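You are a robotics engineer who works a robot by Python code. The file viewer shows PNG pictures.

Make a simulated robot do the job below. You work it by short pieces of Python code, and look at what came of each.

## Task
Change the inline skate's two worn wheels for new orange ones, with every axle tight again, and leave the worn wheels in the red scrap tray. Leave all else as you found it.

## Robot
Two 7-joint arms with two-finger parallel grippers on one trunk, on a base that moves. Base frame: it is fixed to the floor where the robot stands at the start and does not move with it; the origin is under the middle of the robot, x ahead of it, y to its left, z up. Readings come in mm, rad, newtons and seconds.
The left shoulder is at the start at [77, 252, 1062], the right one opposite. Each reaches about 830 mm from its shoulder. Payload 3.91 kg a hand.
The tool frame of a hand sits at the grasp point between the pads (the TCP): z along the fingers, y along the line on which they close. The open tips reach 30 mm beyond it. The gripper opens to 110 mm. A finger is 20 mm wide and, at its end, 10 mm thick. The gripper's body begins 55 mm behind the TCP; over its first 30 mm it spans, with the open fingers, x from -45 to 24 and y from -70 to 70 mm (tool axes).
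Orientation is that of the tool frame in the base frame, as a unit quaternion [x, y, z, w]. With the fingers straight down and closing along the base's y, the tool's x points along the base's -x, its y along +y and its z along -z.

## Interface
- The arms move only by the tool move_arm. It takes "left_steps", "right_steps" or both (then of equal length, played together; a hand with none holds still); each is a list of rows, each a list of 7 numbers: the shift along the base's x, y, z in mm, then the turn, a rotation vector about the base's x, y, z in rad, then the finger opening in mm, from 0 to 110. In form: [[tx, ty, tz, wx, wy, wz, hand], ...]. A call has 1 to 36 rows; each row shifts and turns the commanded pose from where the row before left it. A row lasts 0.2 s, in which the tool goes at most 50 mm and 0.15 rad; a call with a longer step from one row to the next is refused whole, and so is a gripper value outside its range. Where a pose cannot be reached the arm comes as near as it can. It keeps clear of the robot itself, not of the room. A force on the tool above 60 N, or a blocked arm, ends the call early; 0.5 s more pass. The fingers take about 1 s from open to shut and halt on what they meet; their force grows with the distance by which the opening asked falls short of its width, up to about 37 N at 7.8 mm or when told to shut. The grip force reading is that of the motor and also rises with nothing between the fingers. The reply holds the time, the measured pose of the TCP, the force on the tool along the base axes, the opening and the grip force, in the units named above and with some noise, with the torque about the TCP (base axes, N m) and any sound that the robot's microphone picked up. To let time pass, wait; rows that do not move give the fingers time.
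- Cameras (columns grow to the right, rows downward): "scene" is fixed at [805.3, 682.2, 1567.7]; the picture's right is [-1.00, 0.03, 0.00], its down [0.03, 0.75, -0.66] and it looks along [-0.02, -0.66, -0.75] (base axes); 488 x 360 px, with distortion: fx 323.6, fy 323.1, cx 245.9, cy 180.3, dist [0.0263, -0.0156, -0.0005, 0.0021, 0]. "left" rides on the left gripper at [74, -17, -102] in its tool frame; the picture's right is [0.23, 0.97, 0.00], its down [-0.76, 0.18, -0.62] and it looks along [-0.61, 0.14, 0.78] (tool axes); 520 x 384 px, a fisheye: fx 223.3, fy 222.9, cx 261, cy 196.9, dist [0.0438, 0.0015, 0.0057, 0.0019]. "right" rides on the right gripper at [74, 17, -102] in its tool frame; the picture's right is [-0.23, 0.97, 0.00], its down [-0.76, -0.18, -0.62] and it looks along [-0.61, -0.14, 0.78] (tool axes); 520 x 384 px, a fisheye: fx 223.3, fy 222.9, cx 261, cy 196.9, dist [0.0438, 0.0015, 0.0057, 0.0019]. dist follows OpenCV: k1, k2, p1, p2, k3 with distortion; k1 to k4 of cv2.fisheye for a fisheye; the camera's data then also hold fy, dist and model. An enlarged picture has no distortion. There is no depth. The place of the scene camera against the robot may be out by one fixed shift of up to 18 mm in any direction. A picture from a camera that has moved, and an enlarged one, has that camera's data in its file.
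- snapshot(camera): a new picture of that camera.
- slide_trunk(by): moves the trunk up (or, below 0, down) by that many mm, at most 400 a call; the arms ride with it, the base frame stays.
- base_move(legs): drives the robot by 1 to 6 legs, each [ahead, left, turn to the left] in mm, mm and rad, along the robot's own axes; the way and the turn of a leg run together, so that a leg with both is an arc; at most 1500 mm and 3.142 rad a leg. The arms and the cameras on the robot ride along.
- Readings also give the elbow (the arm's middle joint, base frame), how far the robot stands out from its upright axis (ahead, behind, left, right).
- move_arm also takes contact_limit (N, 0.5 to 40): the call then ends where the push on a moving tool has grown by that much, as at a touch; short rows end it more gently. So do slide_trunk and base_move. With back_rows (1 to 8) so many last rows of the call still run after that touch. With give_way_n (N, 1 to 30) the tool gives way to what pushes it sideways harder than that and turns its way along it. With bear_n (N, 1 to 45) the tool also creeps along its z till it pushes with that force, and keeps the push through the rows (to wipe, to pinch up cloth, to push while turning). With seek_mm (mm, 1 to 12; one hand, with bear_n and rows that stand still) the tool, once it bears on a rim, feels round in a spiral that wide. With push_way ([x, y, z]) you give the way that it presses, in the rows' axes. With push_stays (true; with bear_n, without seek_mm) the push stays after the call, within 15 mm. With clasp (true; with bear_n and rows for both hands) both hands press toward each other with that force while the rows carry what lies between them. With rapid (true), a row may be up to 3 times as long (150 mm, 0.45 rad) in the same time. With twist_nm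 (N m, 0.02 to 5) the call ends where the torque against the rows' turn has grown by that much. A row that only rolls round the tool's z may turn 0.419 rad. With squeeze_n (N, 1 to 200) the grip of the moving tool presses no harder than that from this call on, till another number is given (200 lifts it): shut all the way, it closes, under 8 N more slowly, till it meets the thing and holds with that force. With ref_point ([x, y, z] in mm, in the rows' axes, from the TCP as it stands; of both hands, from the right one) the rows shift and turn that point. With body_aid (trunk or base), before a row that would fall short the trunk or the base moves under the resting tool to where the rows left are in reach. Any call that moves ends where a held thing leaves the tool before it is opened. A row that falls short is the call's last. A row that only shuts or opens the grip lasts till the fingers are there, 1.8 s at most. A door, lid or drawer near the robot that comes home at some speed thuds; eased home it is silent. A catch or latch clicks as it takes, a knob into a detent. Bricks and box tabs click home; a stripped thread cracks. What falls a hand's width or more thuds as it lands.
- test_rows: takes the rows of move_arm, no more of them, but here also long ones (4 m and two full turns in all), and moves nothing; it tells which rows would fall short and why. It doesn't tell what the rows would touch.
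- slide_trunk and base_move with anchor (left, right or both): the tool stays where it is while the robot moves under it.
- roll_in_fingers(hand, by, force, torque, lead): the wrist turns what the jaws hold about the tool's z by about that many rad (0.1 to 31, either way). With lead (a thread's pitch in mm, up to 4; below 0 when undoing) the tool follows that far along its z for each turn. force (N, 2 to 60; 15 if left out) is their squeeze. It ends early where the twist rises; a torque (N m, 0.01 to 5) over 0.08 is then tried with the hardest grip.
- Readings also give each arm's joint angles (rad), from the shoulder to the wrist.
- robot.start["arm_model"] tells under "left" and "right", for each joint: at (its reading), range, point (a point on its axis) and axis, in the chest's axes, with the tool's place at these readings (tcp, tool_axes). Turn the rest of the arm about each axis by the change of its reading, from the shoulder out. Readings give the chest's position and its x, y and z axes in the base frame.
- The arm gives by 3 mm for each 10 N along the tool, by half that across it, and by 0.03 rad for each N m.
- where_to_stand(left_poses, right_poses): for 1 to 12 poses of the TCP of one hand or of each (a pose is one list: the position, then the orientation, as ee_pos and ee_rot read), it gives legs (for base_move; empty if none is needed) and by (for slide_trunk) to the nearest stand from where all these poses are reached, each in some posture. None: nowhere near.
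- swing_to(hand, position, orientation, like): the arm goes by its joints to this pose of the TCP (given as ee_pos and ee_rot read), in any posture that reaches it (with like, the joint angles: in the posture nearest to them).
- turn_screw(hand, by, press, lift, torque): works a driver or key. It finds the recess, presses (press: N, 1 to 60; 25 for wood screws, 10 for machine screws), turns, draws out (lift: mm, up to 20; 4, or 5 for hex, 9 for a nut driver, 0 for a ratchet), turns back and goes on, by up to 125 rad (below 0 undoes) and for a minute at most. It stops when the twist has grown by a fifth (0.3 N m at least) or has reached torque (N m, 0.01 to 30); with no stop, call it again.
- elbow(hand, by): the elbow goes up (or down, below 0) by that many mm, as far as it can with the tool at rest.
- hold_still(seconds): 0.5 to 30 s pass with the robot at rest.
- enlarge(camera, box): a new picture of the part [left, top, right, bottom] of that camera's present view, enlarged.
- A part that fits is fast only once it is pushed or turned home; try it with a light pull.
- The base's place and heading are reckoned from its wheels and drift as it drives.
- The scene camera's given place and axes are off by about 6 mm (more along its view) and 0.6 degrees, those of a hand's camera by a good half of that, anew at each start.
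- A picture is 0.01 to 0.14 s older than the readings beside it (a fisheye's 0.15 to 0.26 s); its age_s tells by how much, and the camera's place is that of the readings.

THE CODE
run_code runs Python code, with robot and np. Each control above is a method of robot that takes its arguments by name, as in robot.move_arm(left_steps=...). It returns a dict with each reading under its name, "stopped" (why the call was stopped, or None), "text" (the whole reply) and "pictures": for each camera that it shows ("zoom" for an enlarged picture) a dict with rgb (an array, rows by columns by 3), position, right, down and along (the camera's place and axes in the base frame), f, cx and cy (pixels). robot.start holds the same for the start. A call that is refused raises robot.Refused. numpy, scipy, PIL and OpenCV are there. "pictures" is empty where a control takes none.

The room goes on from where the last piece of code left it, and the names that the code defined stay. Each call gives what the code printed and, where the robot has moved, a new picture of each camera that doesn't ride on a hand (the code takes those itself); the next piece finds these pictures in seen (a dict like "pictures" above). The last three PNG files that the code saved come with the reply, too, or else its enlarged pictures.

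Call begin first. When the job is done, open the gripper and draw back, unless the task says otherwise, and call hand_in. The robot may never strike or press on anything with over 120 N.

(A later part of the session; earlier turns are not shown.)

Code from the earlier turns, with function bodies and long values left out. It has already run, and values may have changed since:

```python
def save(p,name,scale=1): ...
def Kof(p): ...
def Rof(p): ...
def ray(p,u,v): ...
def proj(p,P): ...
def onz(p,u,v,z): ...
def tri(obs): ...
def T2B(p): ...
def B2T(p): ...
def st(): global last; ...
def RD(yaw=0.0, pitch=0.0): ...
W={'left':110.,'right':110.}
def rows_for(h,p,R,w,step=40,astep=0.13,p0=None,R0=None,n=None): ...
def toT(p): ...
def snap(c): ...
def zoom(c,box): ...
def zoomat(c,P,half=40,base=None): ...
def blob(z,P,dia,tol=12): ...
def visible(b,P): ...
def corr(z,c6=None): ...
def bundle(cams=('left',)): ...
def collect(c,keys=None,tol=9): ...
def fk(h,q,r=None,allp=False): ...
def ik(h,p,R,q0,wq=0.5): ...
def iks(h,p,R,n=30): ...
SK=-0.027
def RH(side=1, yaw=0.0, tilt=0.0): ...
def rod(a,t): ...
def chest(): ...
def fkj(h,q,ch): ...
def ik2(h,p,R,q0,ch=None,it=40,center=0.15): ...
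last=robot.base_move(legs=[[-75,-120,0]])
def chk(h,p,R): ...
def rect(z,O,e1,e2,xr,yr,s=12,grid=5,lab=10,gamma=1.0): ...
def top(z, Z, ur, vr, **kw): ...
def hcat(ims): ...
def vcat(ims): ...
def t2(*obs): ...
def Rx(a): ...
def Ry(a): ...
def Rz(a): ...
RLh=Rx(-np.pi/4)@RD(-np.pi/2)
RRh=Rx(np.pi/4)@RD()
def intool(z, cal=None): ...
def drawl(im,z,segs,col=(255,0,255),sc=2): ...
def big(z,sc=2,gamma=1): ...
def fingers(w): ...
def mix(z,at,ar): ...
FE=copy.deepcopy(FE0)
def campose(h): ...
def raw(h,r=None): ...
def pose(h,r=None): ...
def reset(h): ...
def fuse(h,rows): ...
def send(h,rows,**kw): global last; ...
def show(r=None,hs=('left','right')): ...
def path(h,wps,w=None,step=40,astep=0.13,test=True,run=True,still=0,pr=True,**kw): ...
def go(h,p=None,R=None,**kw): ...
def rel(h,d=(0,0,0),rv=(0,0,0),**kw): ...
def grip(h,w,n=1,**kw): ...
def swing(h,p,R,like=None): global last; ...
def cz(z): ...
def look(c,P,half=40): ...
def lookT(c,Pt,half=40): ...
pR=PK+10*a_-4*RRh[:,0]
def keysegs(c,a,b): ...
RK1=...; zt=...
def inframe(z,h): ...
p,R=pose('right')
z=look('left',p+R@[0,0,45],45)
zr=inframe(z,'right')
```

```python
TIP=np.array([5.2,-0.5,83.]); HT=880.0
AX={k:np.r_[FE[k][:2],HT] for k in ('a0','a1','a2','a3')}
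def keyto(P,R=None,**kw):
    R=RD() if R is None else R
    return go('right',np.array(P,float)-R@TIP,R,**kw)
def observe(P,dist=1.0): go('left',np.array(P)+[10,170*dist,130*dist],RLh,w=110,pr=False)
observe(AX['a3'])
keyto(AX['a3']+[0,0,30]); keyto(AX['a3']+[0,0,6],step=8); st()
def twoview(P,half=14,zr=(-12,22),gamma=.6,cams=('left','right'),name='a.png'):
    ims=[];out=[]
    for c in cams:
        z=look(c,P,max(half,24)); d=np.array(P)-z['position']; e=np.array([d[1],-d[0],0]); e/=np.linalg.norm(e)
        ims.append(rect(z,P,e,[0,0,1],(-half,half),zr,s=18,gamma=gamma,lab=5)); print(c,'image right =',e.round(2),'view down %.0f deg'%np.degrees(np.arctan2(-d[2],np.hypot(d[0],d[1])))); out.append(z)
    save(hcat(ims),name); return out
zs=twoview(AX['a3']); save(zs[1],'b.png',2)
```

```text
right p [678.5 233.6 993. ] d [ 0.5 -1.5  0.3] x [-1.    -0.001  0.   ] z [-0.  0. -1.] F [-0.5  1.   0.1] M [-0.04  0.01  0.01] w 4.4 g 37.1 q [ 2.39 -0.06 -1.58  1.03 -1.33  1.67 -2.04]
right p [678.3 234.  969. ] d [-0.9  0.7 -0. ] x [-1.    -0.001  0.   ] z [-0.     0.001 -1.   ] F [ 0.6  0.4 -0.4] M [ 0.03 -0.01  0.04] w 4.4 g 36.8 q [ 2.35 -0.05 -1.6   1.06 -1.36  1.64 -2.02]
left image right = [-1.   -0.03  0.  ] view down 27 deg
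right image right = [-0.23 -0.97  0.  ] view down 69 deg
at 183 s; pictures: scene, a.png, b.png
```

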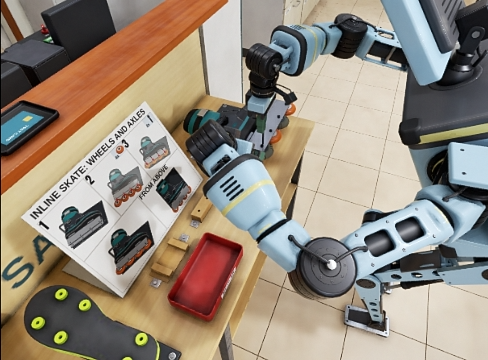

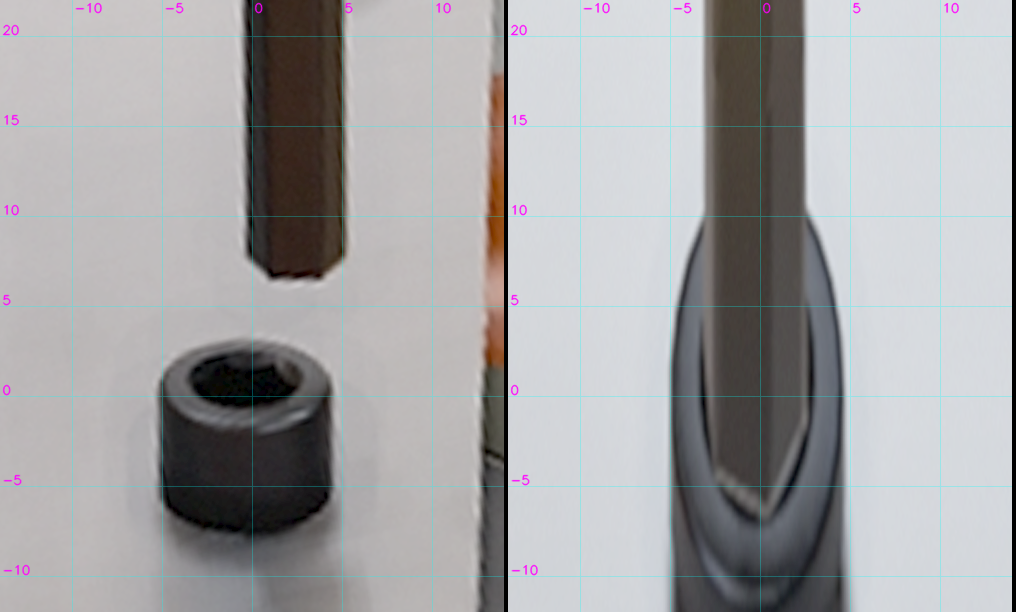

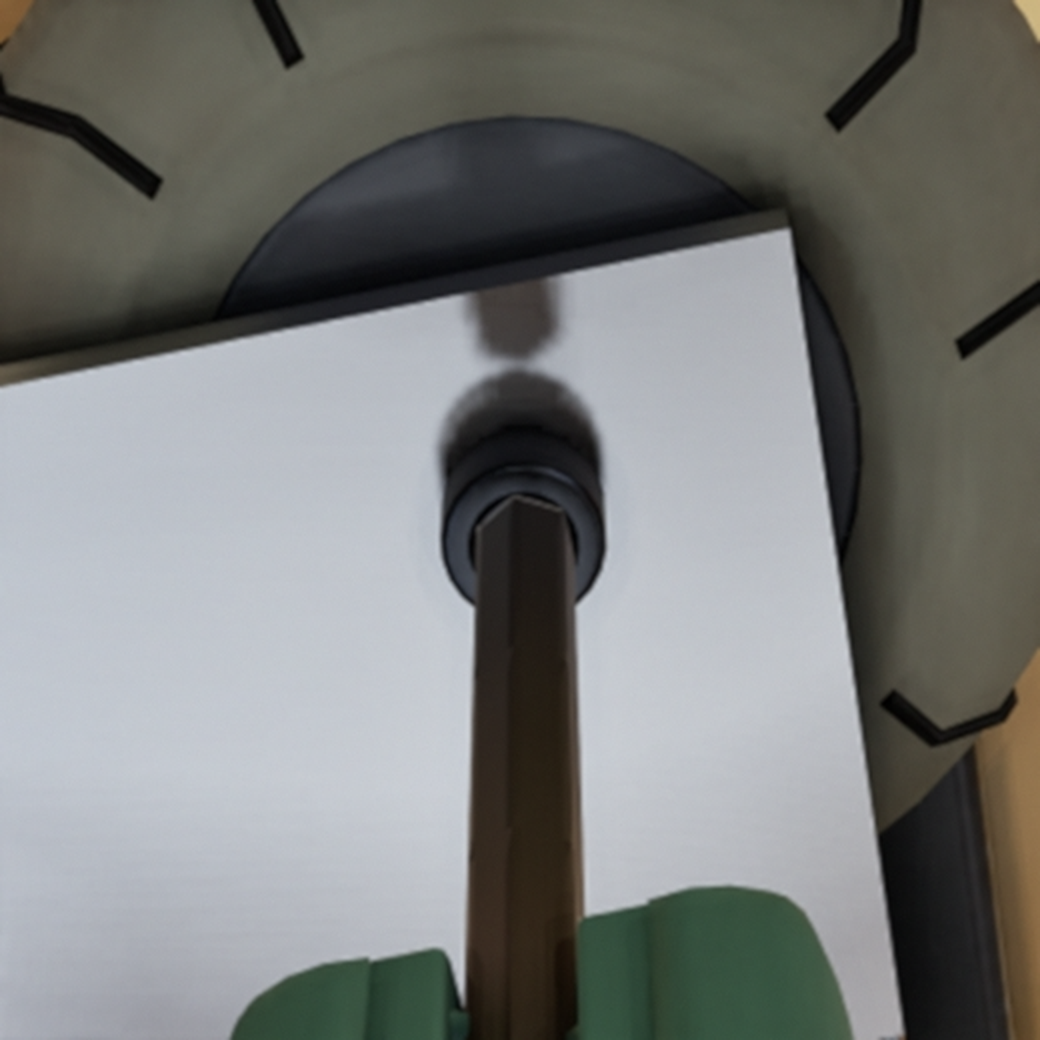

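```python
print('from own camera, z=83:',onz(RK1,505/2,384/2,83))
keyto(AX['a3']+[0,0,25],pr=False)
go('left',AX['a3']+[-10,170,190],RLh); st()
p,R=pose('right'); z=look('left',p+R@[0,0,45],45); zr=inframe(z,'right'); print(zr['position'])
save(hcat([rect(zr,[0,y,0],[1,0,0],[0,0,-1],(-35,20),(-90,20),s=9,gamma=.7) for y in (0,12)]),'b.png')
```

```text
from own camera, z=83: [ 7.413 -0.111 83.   ]
left p [ 663.2  403.8 1070.2] d [0.2 2.2 0.9] x [ 0.     0.707 -0.707] z [ 0.    -0.707 -0.707] F [-0.8 -0.5  0.9] M [ 0.02  0.03 -0.01] w 109.9 g 0.0 q [ 2.12  0.91 -1.11  1.53  2.16 -1.52 -0.84]
[  33.852  297.461 -106.106]
at 185 s; pictures: scene, b.png
```

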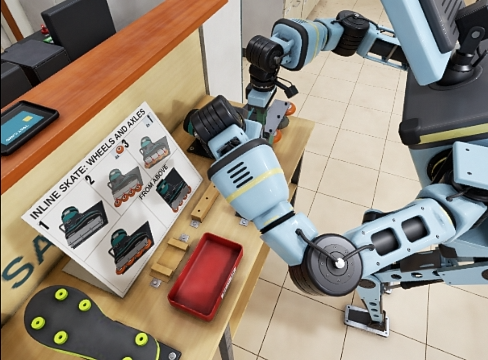

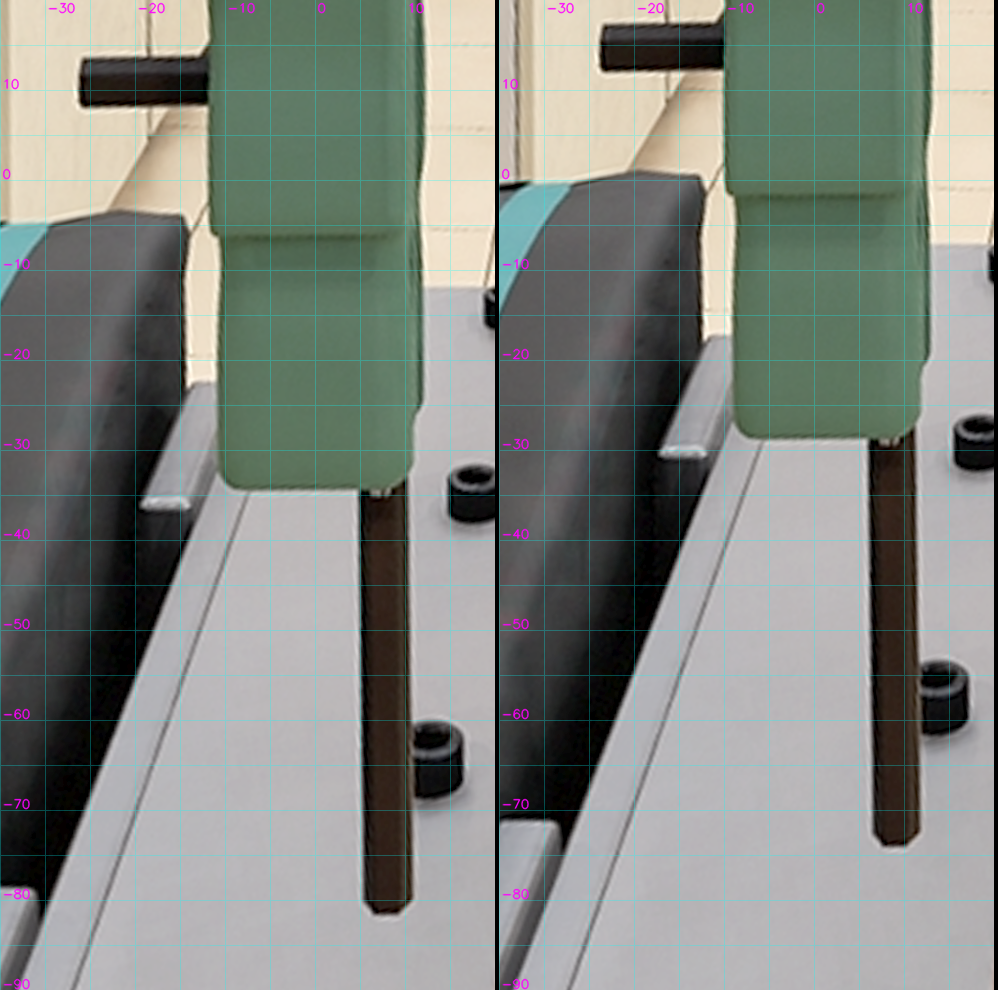

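```python
TIP=np.array([7.6,-0.2,82.])
observe(AX['a3'])
keyto(AX['a3']+[0.3,-0.3,5.5],step=8); st()
zs=twoview(AX['a3'])
```

```text
right p [681.2 233.2 967.5] d [ 0.5 -0.5  0. ] x [-1.    -0.001  0.   ] z [-0.     0.001 -1.   ] F [-1.1 -0.5  0. ] M [-0.    0.01  0.  ] w 4.4 g 37.0 q [ 2.35 -0.06 -1.6   1.04 -1.36  1.64 -2.04]
left image right = [-1.   -0.03  0.  ] view down 27 deg
right image right = [-0.23 -0.97  0.  ] view down 70 deg
at 187 s; pictures: scene, a.png
```

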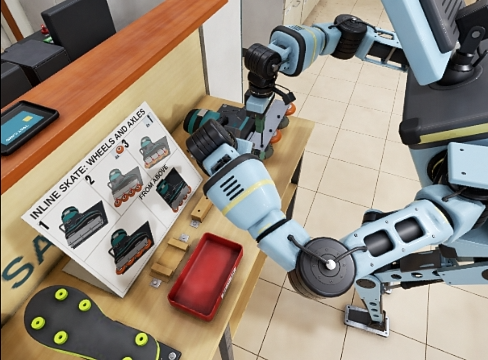

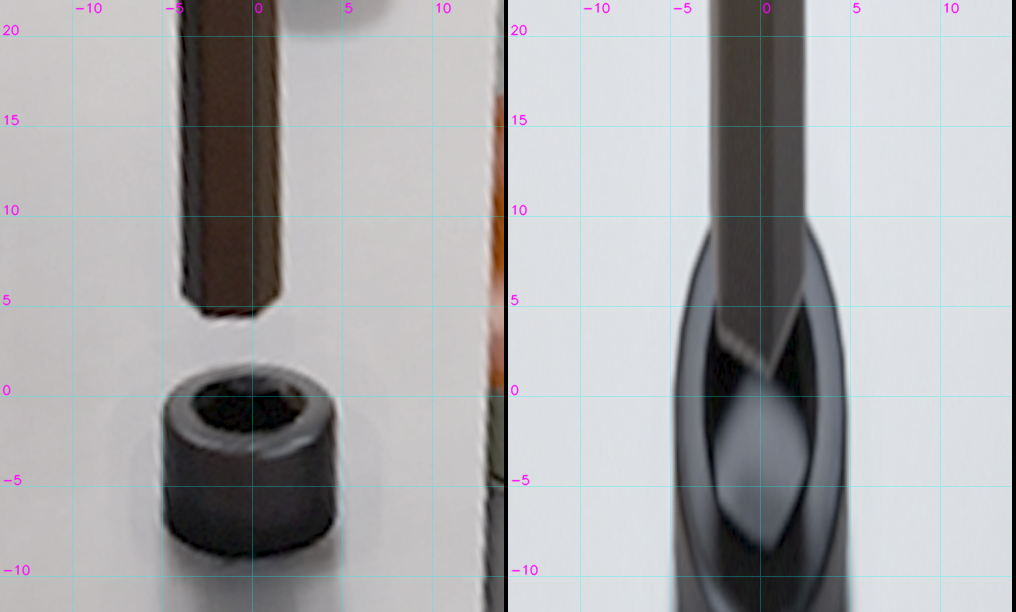

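```python
rel('right',[-0.7,0.2,0],pr=False); P_before=pose('right')
last=robot.turn_screw(hand='right',by=-2.0,press=10,lift=5); reset('right'); print(last['text']); show()
zs=twoview(AX['a3'])
```

```text
t: 250.4
left_ee_pos: [788.2, 92.7, 1009.9]
left_ee_rot: [0.775, 0.504, -0.319, 0.21]
left_force: [-0.1, -0.1, -0.5]
left_mean force: [0.01, 0.02, 0.02]
left_moment: [0.02, -0.01, 0.0]
left_width: 109.9
left_finger_force: 0.1
left_joint angles: [2.009, 0.899, -1.154, 1.501, 2.115, -1.429, -0.948]
left_elbow: [654.5, 445.5, 1051.7]
right_ee_pos: [713.5, -58.1, 961.9]
right_ee_rot: [0.995, -0.088, -0.036, 0.005]
right_force: [0.4, -0.5, 0.6]
right_mean force: [0.07, -0.01, 3.74]
right_moment: [0.01, 0.0, 0.02]
right_width: 4.4
right_finger_force: 36.8
right_joint angles: [2.32, -0.096, -1.611, 0.976, -1.339, 1.686, 0.845]
right_elbow: [467.1, -225.5, 1128.3]
trunk travel left (down, up): [-330.0, 184.0]
robot x, y, heading: [176.8, 109.8, -0.407]
stands out: [667.0, 310.0, 571.0, 312.0]
chest position: [231.4, 86.1, 1077.5]
chest axes: [[0.7786, -0.3372, -0.5293], [0.3974, 0.9176, 0.0], [0.4857, -0.2104, 0.8484]]
turned: 0.0
stopped: the bit has found no recess
left p [ 683.3  403.2 1010. ] d [ 0.6 -0.6 -0.1] x [ 0.001  0.707 -0.707] z [ 0.    -0.707 -0.707] F [-0.1 -0.1 -0.5] M [ 0.02 -0.    0.  ] w 109.9 g 0.1 q [ 2.01  0.9  -1.15  1.5   2.12 -1.43 -0.95]
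right p [676.4 234.5 961.9] d [0. 0. 0.] x [ 0.969  0.235 -0.071] z [-0.065 -0.033 -0.997] F [ 0.6 -0.3  0.6] M [0.01 0.   0.02] w 4.4 g 36.8 q [ 2.32 -0.1  -1.61  0.98 -1.34  1.69  0.84]
  t 250.4 stopped the bit has found no recess ['turned: 0.0', 'stopped: the bit has found no recess']
left image right = [-1.   -0.03  0.  ] view down 27 deg
right image right = [-0.07  1.    0.  ] view down 64 deg
at 250 s; pictures: scene, a.png
```

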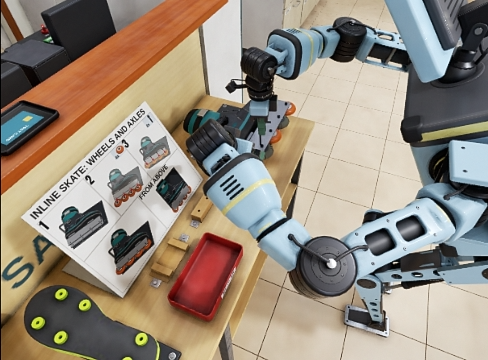

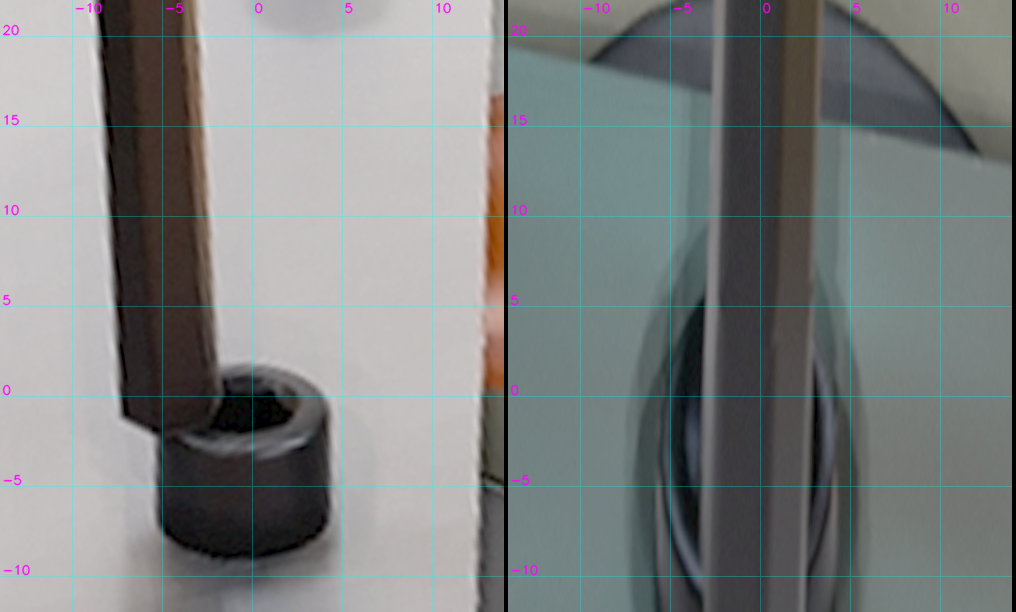

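```python
rel('right',[0,0,15],step=5)
p,R=pose('right'); yaw=np.arctan2(-R[1,0],-R[0,0]); print(yaw)
z=lookT('right',[0,0,45],60); zt=intool(z); save(drawl(big(z,gamma=.7),zt,keysegs(TIP-[0,0,92],np.array([0,0,1.]),np.array([-1.,0,0]))),'b.png')
R=RD(yaw); keyto(AX['a3']+[0,0,12],R); st()
zs=twoview(AX['a3'],zr=(-12,35))
```

```text
right p [676.3 234.8 976.8] d [-0.1  0.3 -0.1] x [ 0.969  0.236 -0.071] z [-0.065 -0.034 -0.997] F [ 0.5 -0.6 -0.3] M [ 0.02  0.04 -0.01] w 4.4 g 37.1 q [ 2.34 -0.11 -1.6   0.95 -1.33  1.71  0.83]
-2.902545843046371
right p [665.8 231.5 974.4] d [-0.2  0.2  0.8] x [0.972 0.235 0.001] z [ 0.001  0.    -1.   ] F [-0.4  0.4 -0.6] M [-0.03  0.03  0.01] w 4.4 g 37.1 q [ 2.35 -0.02 -1.6   1.14 -1.36  1.63  0.94]
left image right = [-1.   -0.03  0.  ] view down 27 deg
right image right = [0. 1. 0.] view down 70 deg
at 252 s; pictures: scene, b.png, a.png
```

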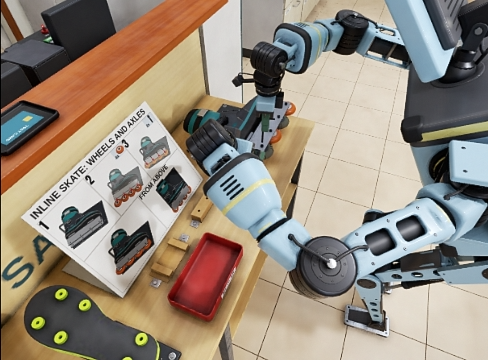

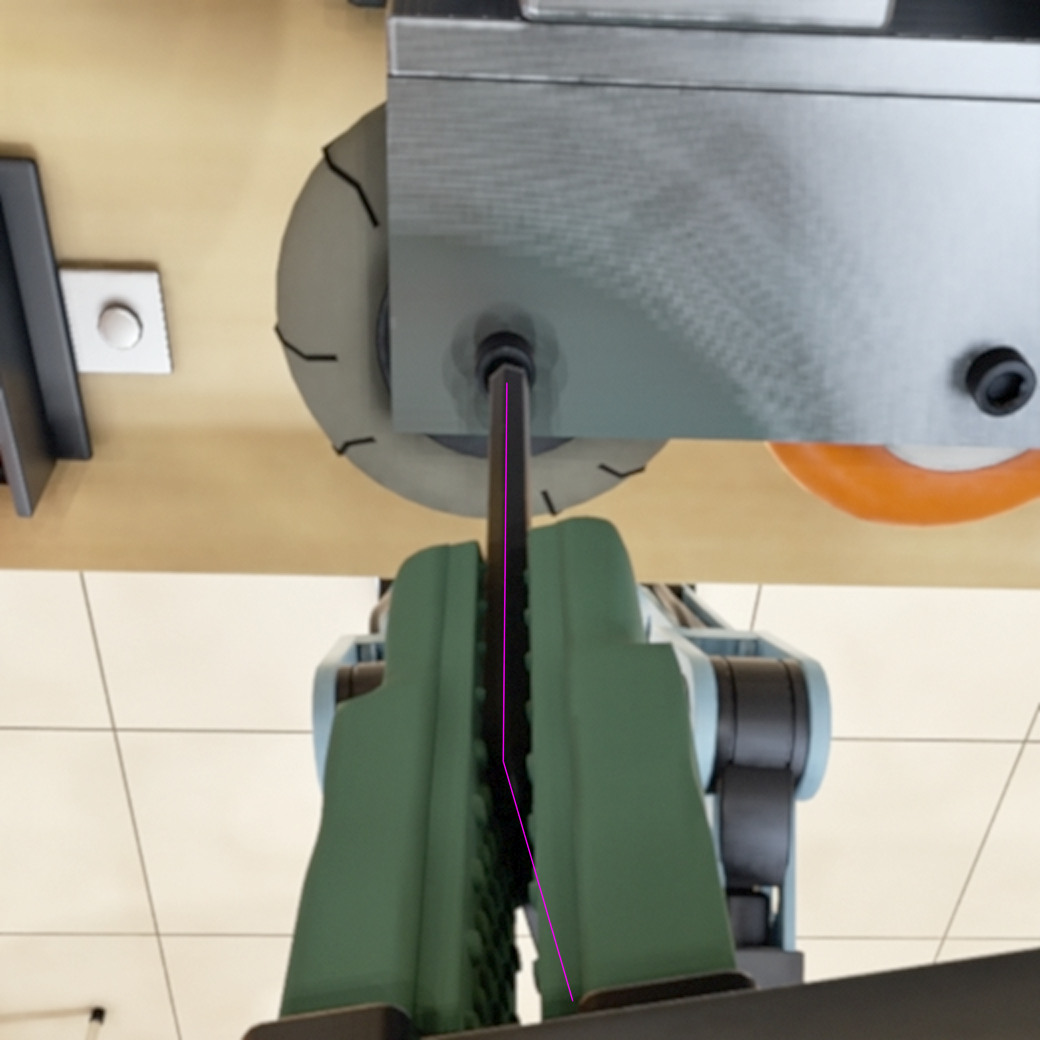

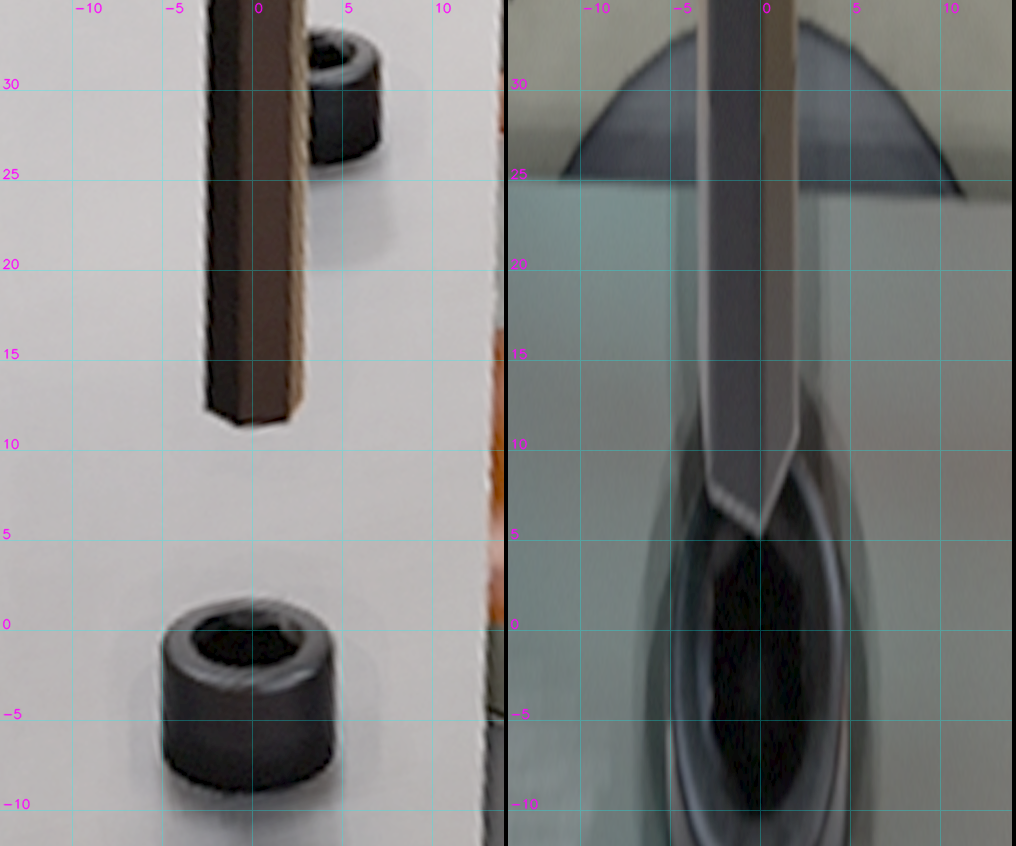

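```python
def headview(c,P,half=7,s=36,gamma=.45):
    z=look(c,P,24); return rect(z,P,[1,0,0],[0,1,0],(-half,half),(-half,half),s=s,grid=0,gamma=gamma),z   # right=+U, up=+V
keyto(AX['a3']+[-14,-3,12],R,pr=False); st()
i3,z=headview('right',AX['a3']); i2,z=headview('right',AX['a2']); 
save(hcat([i3,i2]),'a.png')
print(B2T(last['chest position']), z['position'])
```

```text
[ 176.911  172.141 1077.6  ] [ 732.184  230.099 1078.058]
at 254 s; pictures: scene, a.png
```

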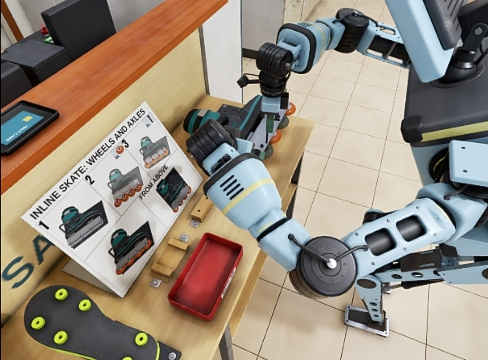

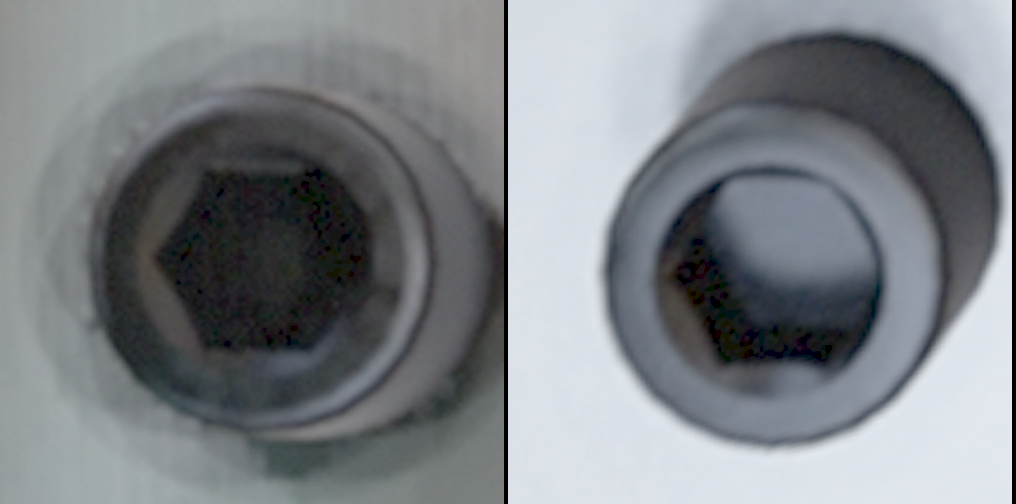

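```python
YAW=SK-np.pi
keyto(AX['a3']+[0.4,0.3,10],RD(YAW),pr=False); keyto(AX['a3']+[0.4,0.3,2.5],RD(YAW),step=3); st()
zs=twoview(AX['a3'],name='a.png')
```

```text
right p [666.1 233.7 964.5] d [0.3 0.  0.1] x [ 1.    -0.027 -0.   ] z [-0.  0. -1.] F [-0.1  0.5 -0.8] M [-0.03 -0.03  0.  ] w 4.4 g 37.4 q [ 2.34 -0.03 -1.62  1.14 -1.36  1.61  1.2 ]
left image right = [-1.   -0.03  0.  ] view down 27 deg
right image right = [0.25 0.97 0.  ] view down 69 deg
at 256 s; pictures: scene, a.png
```

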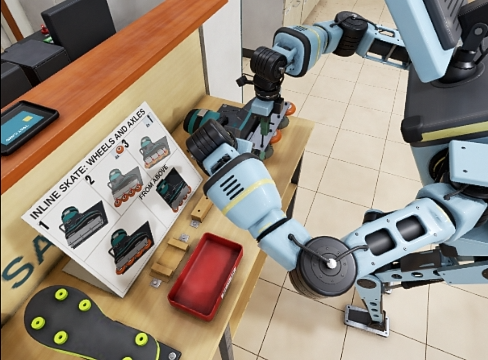

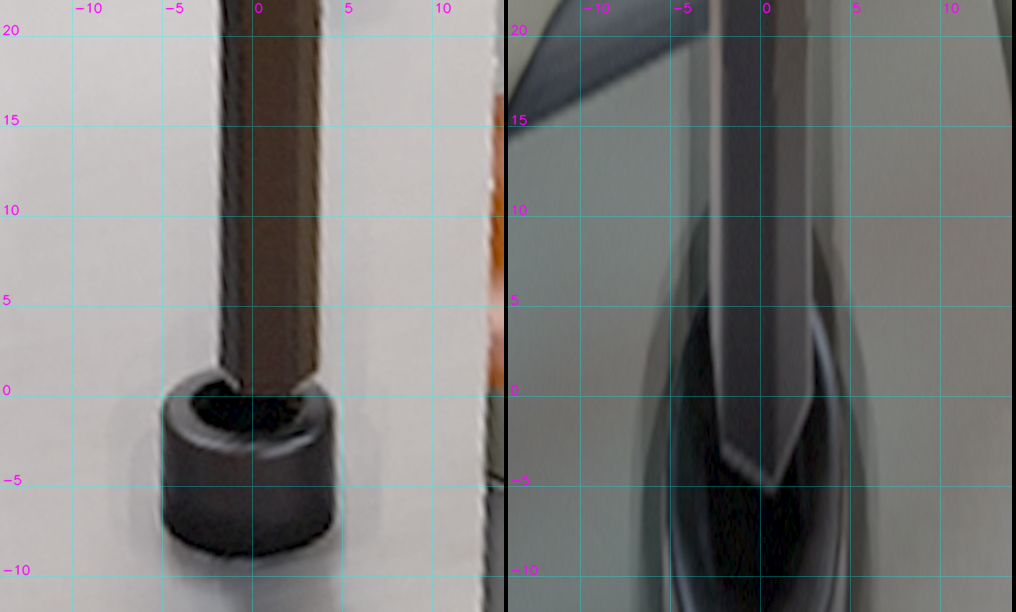

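```python
def mf(h,s=0.6):
    global last
    last=robot.hold_still(seconds=s); return B2T(last[h+'_mean force'])
rel('right',[1.1,-0.7,0],pr=False)
for i in range(7):
    rel('right',[0,0,-1],pr=False); F=mf('right'); print(pose('right')[0].round(1),F.round(1),B2T(last['right_moment']).round(2))
    if F[2]>4: break
zs=twoview(AX['a3'],name='a.png')
```

```text
[667.1 232.8 963.6] [ 0.2 -0.5 -0.1] [ 0.02 -0.    0.01]
[667.1 232.8 962.7] [-0.1  0.1  0. ] [ 0.   -0.01  0.  ]
[667.1 232.6 961.7] [0.1 0.1 0.3] [ 0.03  0.   -0.01]
[667.1 232.6 960.7] [0.2 0.7 1.1] [ 0.08 -0.04 -0.02]
[667.2 232.6 959.8] [-0.8  0.9  2. ] [ 0.1  -0.02 -0.01]
[667.2 232.5 958.7] [-0.7  2.   0.7] [0.15 0.03 0.  ]
[667.2 232.3 957.7] [-0.2  1.3  2.4] [ 0.1  -0.01 -0.01]
left image right = [-1.   -0.03  0.  ] view down 27 deg
right image right = [0.27 0.96 0.  ] view down 68 deg
at 264 s; pictures: scene, a.png
```

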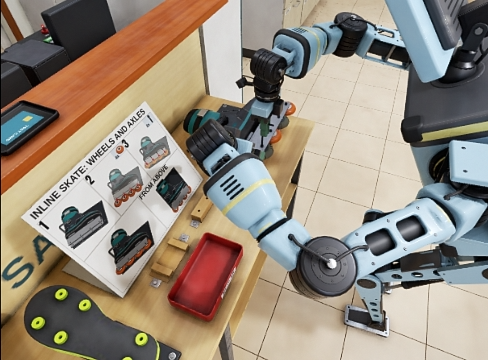

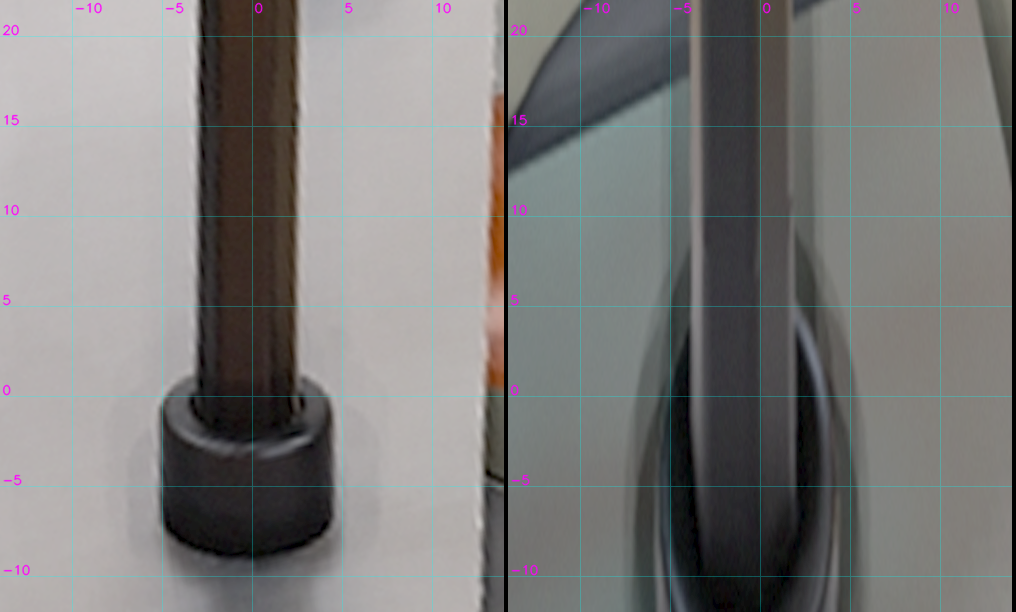

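```python
def arcrows(h,ang,tip,dz=0.,astep=0.1,dxy=(0,0)):
    p,R=pose(h); n=max(1,int(np.ceil(abs(ang)/astep-1e-9))); r=R@tip; rows=[]; Rs=Rz(ang/n)
    for i in range(n):
        r2=Rs@r; d=r-r2+np.array([dxy[0],dxy[1],dz])/n; r=r2
        rows.append([float(x) for x in np.r_[T2B(d),0,0,ang/n,W[h]]])
    return rows
def yawof(h): R=pose(h)[1]; return np.arctan2(-R[1,0],-R[0,0])
def wr(h='right',tip=None,s=0.6):
    F=mf(h,s); M=B2T(last[h+'_moment']); r=pose(h)[1]@(TIP if tip is None else tip); Mt=M-np.cross(r,F); return F,Mt
def rep(h='right',tip=None):
    F,Mt=wr(h,tip); F,M=F,B2T(last[h+'_moment']); p,R=pose(h); r=R@(TIP if tip is None else tip); Mt=M-np.cross(r/1000,F)
    print('tip',(p+r).round(1),'yaw %.3f'%yawof(h),'q7 %.2f'%last[h+'_joint angles'][6],'F',F.round(1),'Mtip',Mt.round(2),'w',last[h+'_width'],last['stopped'] or ''); return F,Mt
rel('right',[0,0.3,-1.2],pr=False); rep()
for i in range(10):
    send('right',arcrows('right',0.04,TIP)); F,M=rep()
    if abs(M[2])>0.6 or last['right_width']>5.5: break
```

```text
tip [674.8 232.6 874.7] yaw 3.116 q7 1.20 F [-0.5  0.4  4.4] Mtip [-0.02 -0.04 -0.02] w 4.4 
tip [674.9 232.4 874.8] yaw -3.129 q7 1.17 F [-0.3 -0.4  3.9] Mtip [0.07 0.02 0.01] w 4.4 
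tip [674.9 232.4 874.9] yaw -3.089 q7 1.12 F [-0.2  1.3  3.8] Mtip [-0.03 -0.04  0.01] w 4.4 
tip [674.8 232.4 875. ] yaw -3.049 q7 1.09 F [0.1 1.3 3.9] Mtip [-0.02  0.09 -0.08] w 4.4 
tip [674.8 232.3 875.1] yaw -3.011 q7 1.05 F [0.8 0.5 4.2] Mtip [-0.08  0.2  -0.25] w 4.5 
off command by [-0.2  0.1  0.3] [-0.003  0.003 -0.021]
tip [674.4 232.1 875.4] yaw -2.991 q7 1.02 F [2.1 1.8 4.3] Mtip [-0.21  0.24 -0.46] w 4.3 
tip [674.8 233.  875.7] yaw -2.948 q7 0.97 F [0.4 1.  4.7] Mtip [-0.19  0.16 -0.48] w 4.3 
tip [674.9 233.3 875.8] yaw -2.908 q7 0.94 F [2.5 1.6 4.6] Mtip [-0.16  0.29 -0.47] w 4.7 
tip [675.  233.4 875.6] yaw -2.868 q7 0.90 F [0.5 0.8 4.9] Mtip [-0.22  0.13 -0.44] w 4.7 
tip [675.  233.4 875.5] yaw -2.828 q7 0.86 F [2.  1.5 4.8] Mtip [-0.23  0.2  -0.39] w 4.7 
tip [674.9 233.4 875.7] yaw -2.787 q7 0.82 F [2.6 1.7 5. ] Mtip [-0.26  0.23 -0.34] w 4.7
at 276 s; pictures: scene
```

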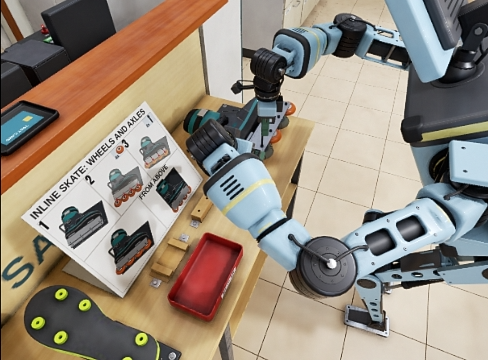

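```python
for a in [0.08,0.12,0.2,0.3,0.4,0.5,0.6,0.6,0.6]:
    send('right',arcrows('right',a,TIP,dz=a/(2*np.pi))); F,M=rep()
    if abs(M[2])>0.6 or last['right_width']>5.5 or np.hypot(*F[:2])>8: break
zs=twoview(AX['a3'],name='a.png')
```

```text
tip [674.9 233.4 875.8] yaw -2.707 q7 0.74 F [2.4 0.9 5. ] Mtip [-0.11  0.2  -0.23] w 4.7 
tip [674.8 233.5 875.8] yaw -2.584 q7 0.60 F [0.5 1.9 4.5] Mtip [-0.04  0.06 -0.06] w 4.3 
tip [674.7 233.5 875.9] yaw -2.382 q7 0.41 F [0.  1.2 4.5] Mtip [0.01 0.05 0.  ] w 4.3 
tip [674.6 233.6 875.8] yaw -2.080 q7 0.10 F [0.2 1.5 3.8] Mtip [-0.01 -0.   -0.01] w 4.3 
tip [674.5 233.5 875.9] yaw -1.678 q7 -0.32 F [-1.3  0.7  4.6] Mtip [-0.03 -0.05 -0.04] w 4.3 
tip [674.3 233.6 876.1] yaw -1.177 q7 -0.82 F [0.2 2.2 4.4] Mtip [-0.05 -0.02  0.02] w 4.3 
tip [674.1 233.6 876.1] yaw -0.576 q7 -1.44 F [-1.4  2.3  3.9] Mtip [-0.05 -0.09 -0.03] w 4.3 
tip [674.  233.5 876.2] yaw 0.025 q7 -2.05 F [-0.8  0.3  4.7] Mtip [-0.03 -0.   -0.01] w 4.3 
tip [674.  233.3 876.2] yaw 0.626 q7 -2.65 F [-2.1 -0.9  4.6] Mtip [ 0.02 -0.03 -0.04] w 4.3 
left image right = [-1.   -0.03  0.  ] view down 27 deg
right image right = [ 0.39 -0.92  0.  ] view down 69 deg
at 291 s; pictures: scene, a.png
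```

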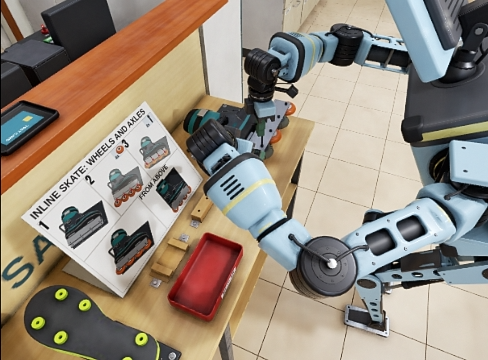

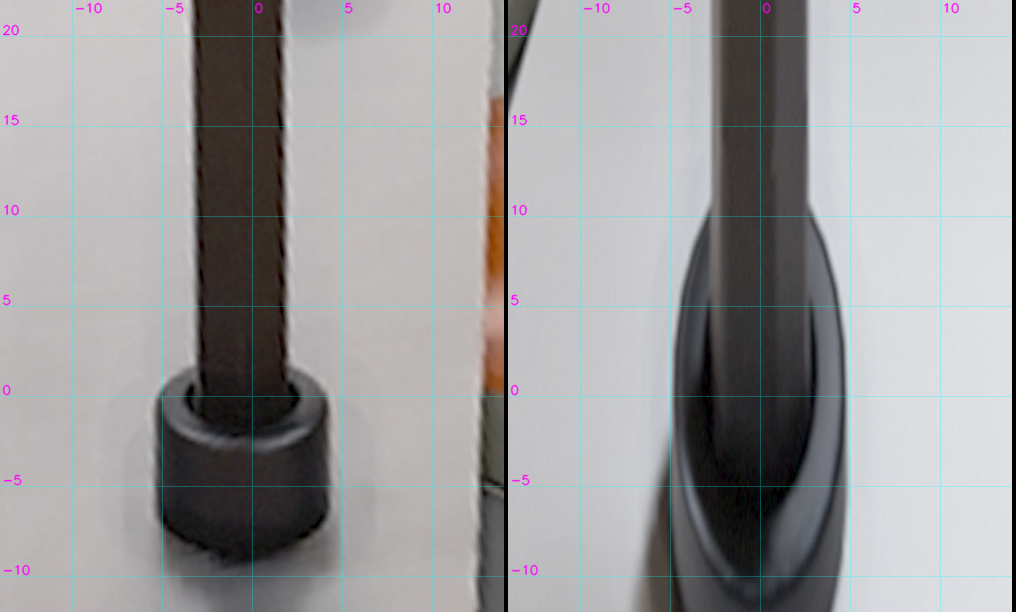

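```python
rel('right',[0,0,14],step=3); 
YAW=SK-np.pi
keyto(AX['a3']+[-5,-20,25],RD(-1.0),pr=False,astep=.14); keyto(AX['a1']+[-14,-3,20],RD(-2.5),pr=False,astep=.14); keyto(AX['a1']+[-14,-3,12],RD(YAW),astep=.14); st()
i1,z=headview('right',AX['a1']); i0,z=headview('right',AX['a0']); save(hcat([i1,i0]),'b.png')
observe(AX['a1']+[0,20,0])
keyto(AX['a1']+[0.6,0,8],RD(YAW),pr=False); keyto(AX['a1']+[0.6,0,2.5],RD(YAW),step=3); st()
zs=twoview(AX['a1'],name='a.png')
```

```text
right p [680.3 237.8 971.9] d [-0.4 -0.4 -1.8] x [-0.81  -0.586  0.002] z [-0.002 -0.    -1.   ] F [ 1.  -0.1 -0.5] M [0.01 0.03 0.  ] w 4.3 g 37.0 q [ 2.27 -0.07 -1.48  1.04 -1.5   1.71 -2.65]
right p [647.6  70.8 973.9] d [ 0.1  0.2 -0.8] x [ 1.    -0.026  0.   ] z [ 0.  0. -1.] F [ 0.7  0.1 -0.2] M [-0.02 -0.01 -0.03] w 4.3 g 36.9 q [ 2.33  0.46 -1.58  1.62 -1.38  1.65  1.19]
right p [662.   73.7 964.5] d [-0.5 -0.5 -0.1] x [ 1.    -0.026 -0.   ] z [ 0. -0. -1.] F [-0.1  0.9  0. ] M [ 0.02 -0.01  0.03] w 4.3 g 37.0 q [ 2.34  0.44 -1.58  1.56 -1.39  1.65  1.15]
left image right = [-1.   -0.03  0.  ] view down 26 deg
right image right = [0.26 0.97 0.  ] view down 69 deg
at 303 s; pictures: scene, b.png, a.png
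```

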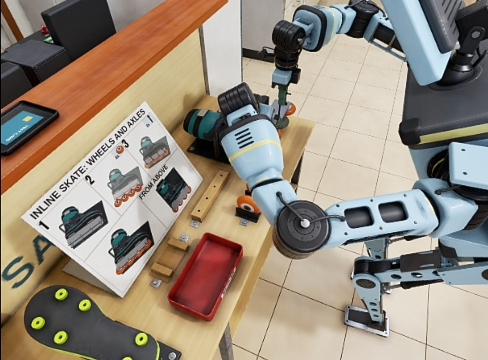

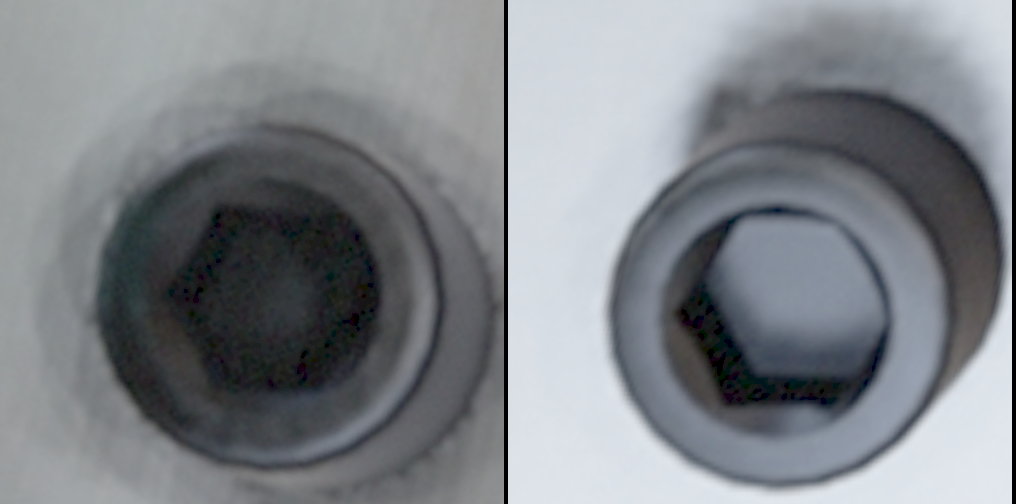

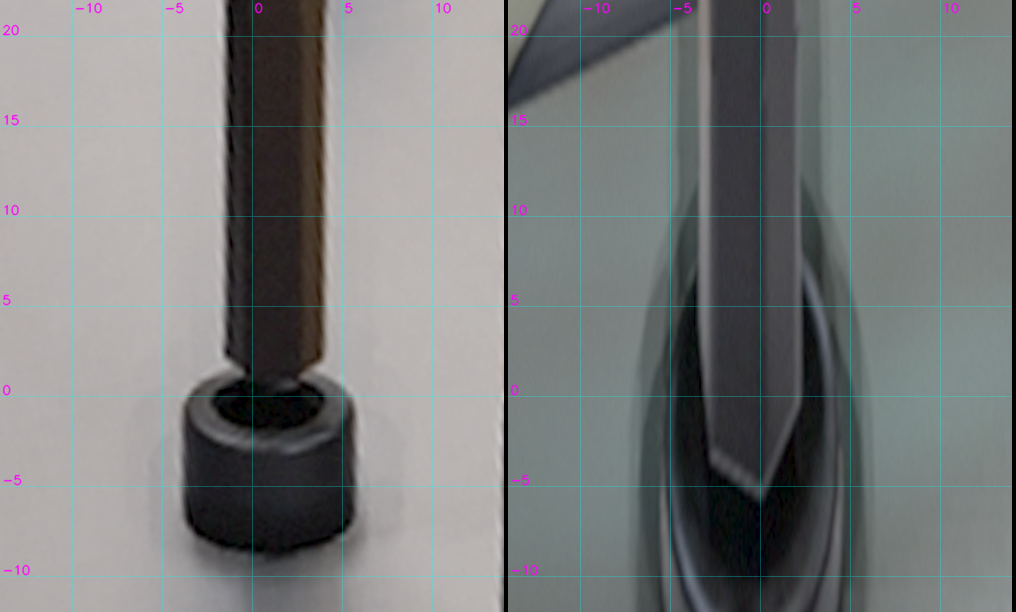

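```python
rel('right',[0.35,-0.05,0],pr=False)
def seat(n=9,fz=4.0,zmax=876.3):
    for i in range(n):
        rel('right',[0,0,-1],pr=False); F,M=rep()
        if F[2]>fz: break
    p,R=pose('right'); return (p+R@TIP)[2]<zmax
if seat():
    for a in [0.08,0.04,0.04,0.04,0.04,0.04,0.04,0.08,0.12,0.2,0.4,0.8,0.9,0.9]:
        send('right',arcrows('right',a,TIP,dz=a/(2*np.pi))); F,M=rep()
        if abs(M[2])>0.65 or last['right_width']>5.5 or np.hypot(*F[:2])>8: break
zs=twoview(AX['a1'],name='a.png')
```

```text
tip [670.4  73.9 881.4] yaw 3.116 q7 1.15 F [ 0.3  0.1 -0.2] Mtip [ 0.01  0.07 -0.03] w 4.3 
tip [670.7  74.  880.2] yaw 3.117 q7 1.15 F [ 0.1 -0.2  0.2] Mtip [-0.03 -0.03 -0.01] w 4.3 
tip [670.9  74.  879.2] yaw 3.117 q7 1.15 F [ 0.2 -0.2 -0.2] Mtip [ 0.02 -0.02 -0.01] w 4.3 
tip [670.8  74.1 878.3] yaw 3.117 q7 1.15 F [-0.1 -0.2  0.1] Mtip [ 0.03 -0.02 -0.03] w 4.3 
tip [670.7  74.2 877.5] yaw 3.118 q7 1.15 F [-0.4 -0.1  1.6] Mtip [-0.02  0.02 -0.06] w 4.3 
tip [670.7  74.1 876.6] yaw 3.118 q7 1.15 F [-0.1 -0.1 -0.3] Mtip [-0.02 -0.01  0.  ] w 4.3 
tip [670.7  74.  875.7] yaw 3.118 q7 1.16 F [-0.  -0.3  0.9] Mtip [ 0.05 -0.04  0.  ] w 4.3 
tip [670.8  73.9 874.9] yaw 3.118 q7 1.16 F [-0.5 -0.2  4.2] Mtip [-0.05 -0.04  0.03] w 4.3 
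tip [670.6  73.9 875.1] yaw -3.086 q7 1.08 F [ 0.1 -0.2  3.6] Mtip [-0.03  0.02 -0.02] w 4.3 
tip [670.5  73.9 875.3] yaw -3.046 q7 1.04 F [ 0.  -0.9  4. ] Mtip [ 0.01  0.08 -0.12] w 4.3 
tip [670.4  73.8 875.3] yaw -3.008 q7 1.01 F [ 0.5 -0.7  4.2] Mtip [-0.02  0.19 -0.3 ] w 4.4 
off command by [-0.4 -0.4  0.3] [-0.004  0.002 -0.023]
tip [669.9  72.9 875.6] yaw -2.991 q7 0.96 F [-0.3  0.8  4.1] Mtip [-0.2   0.09 -0.5 ] w 4.4 
tip [669.8  72.5 875.9] yaw -2.948 q7 0.93 F [-0.6 -0.1  4.6] Mtip [-0.17 -0.02 -0.46] w 4.4 
tip [669.9  72.4 876. ] yaw -2.908 q7 0.90 F [-0.8 -0.   4.6] Mtip [-0.11 -0.04 -0.47] w 4.4 
tip [669.9  72.3 876. ] yaw -2.867 q7 0.85 F [-1.2  0.6  4.7] Mtip [-0.14 -0.   -0.43] w 4.4 
tip [669.8  72.4 876.2] yaw -2.787 q7 0.77 F [-0.1  0.7  4.6] Mtip [-0.18  0.1  -0.32] w 4.4 
tip [669.8  72.6 876.2] yaw -2.665 q7 0.64 F [-0.6  0.4  4. ] Mtip [-0.07  0.01 -0.15] w 4.3 
tip [669.8  72.6 876.1] yaw -2.462 q7 0.43 F [-0.4 -0.2  5.6] Mtip [-0.08 -0.01 -0.01] w 4.3 
tip [669.8  72.8 876.4] yaw -2.061 q7 0.03 F [-0.   0.3  4.4] Mtip [0.01 0.01 0.02] w 4.3 
tip [669.8  73.2 876.3] yaw -1.259 q7 -0.79 F [-0.7  0.6  4.8] Mtip [ 0.04 -0.01 -0.04] w 4.3 
tip [669.8  73.3 876.5] yaw -0.357 q7 -1.71 F [-2.7  0.7  4.5] Mtip [-0.02 -0.   -0.04] w 4.3 
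tip [669.8  73.3 876.6] yaw 0.545 q7 -2.59 F [-1.8 -0.6  4.8] Mtip [ 0.02 -0.05  0.01] w 4.3 
left image right = [-1.   -0.03  0.  ] view down 26 deg
right image right = [ 0.32 -0.95  0.  ] view down 69 deg
at 333 s; pictures: scene, a.png
```

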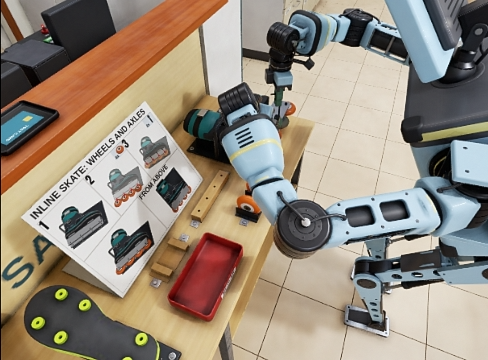

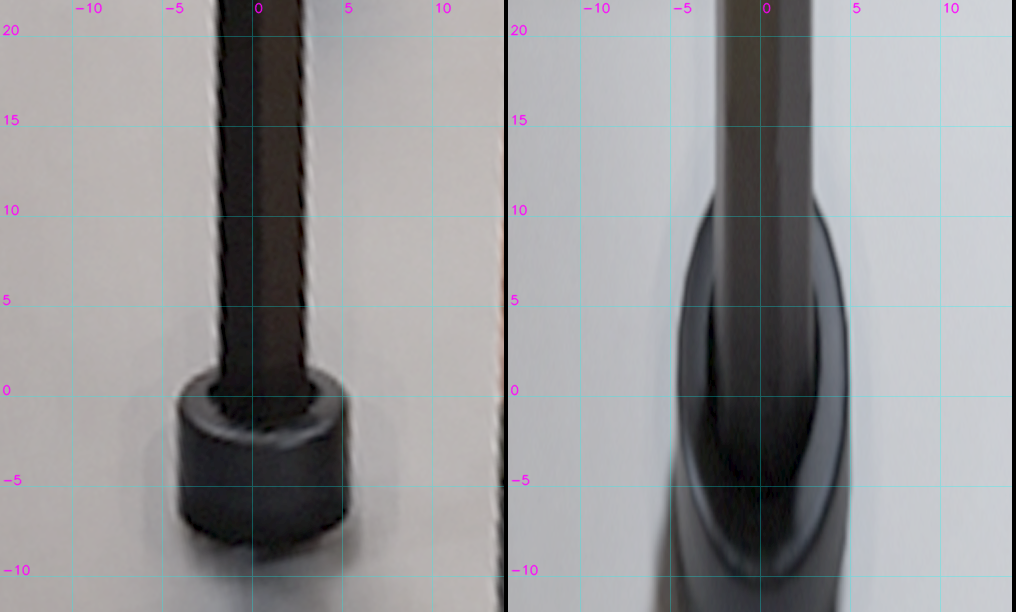

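```python
rel('right',[0,0,16],step=3,pr=False)
ROBS=Rx(1.0)@RD()
def robserve(P): go('right',np.array(P)+[-45,-200,115],ROBS,pr=False)
path('right',[(AX['a1']+[-10,-20,130],RD())],pr=False); robserve(AX['a3'])
RA=RD(SK)
path('left',[(AX['a3']+[0,100,130],RD(-1.0)),(AX['a3']+[0,0,70],RA)],w=22)
go('left',AX['a3']+[0,0,40],RA,step=10); st()
def headtool(h,P,name=None,half=16):
    z=intool(zoomat(h,P,30,cz(snap(h)))); p,R=pose(h); Pt=R.T@(np.array(P)-p); print('in tool',Pt.round(1))
    im=rect(z,[0,0,Pt[2]],[0,1,0],[1,0,0],(-half,half),(-half,half),s=16,gamma=.6,lab=5)
    if name: save(im,name)
    return im
headtool('left',AX['a3']+[0,0,0.5],'b.png')
zs=twoview(AX['a3'],half=22,zr=(-12,25),cams=('right',))
```

```text
left p [673.4 233.4 950.1] d [1.2 0.  0.5] x [-1.     0.027  0.001] z [-0.001  0.    -1.   ] F [ 0.1 -0.1  0.5] M [-0.01  0.01 -0.02] w 22.1 g 0.0 q [ 2.29  0.3  -1.6   1.43  1.72 -1.62  1.1 ]
left p [673.2 233.4 920.2] d [-0.3 -0.2  1.2] x [-1.     0.027  0.001] z [-0.001  0.    -1.   ] F [ 0.3  0.1 -0.2] M [0.01 0.02 0.03] w 22.1 g 0.1 q [ 2.26  0.3  -1.6   1.44  1.69 -1.6   1.1 ]
in tool [-0.1  0.  39.7]
right image right = [ 0.91 -0.4   0.  ] view down 31 deg
at 344 s; pictures: scene, b.png, a.png
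```

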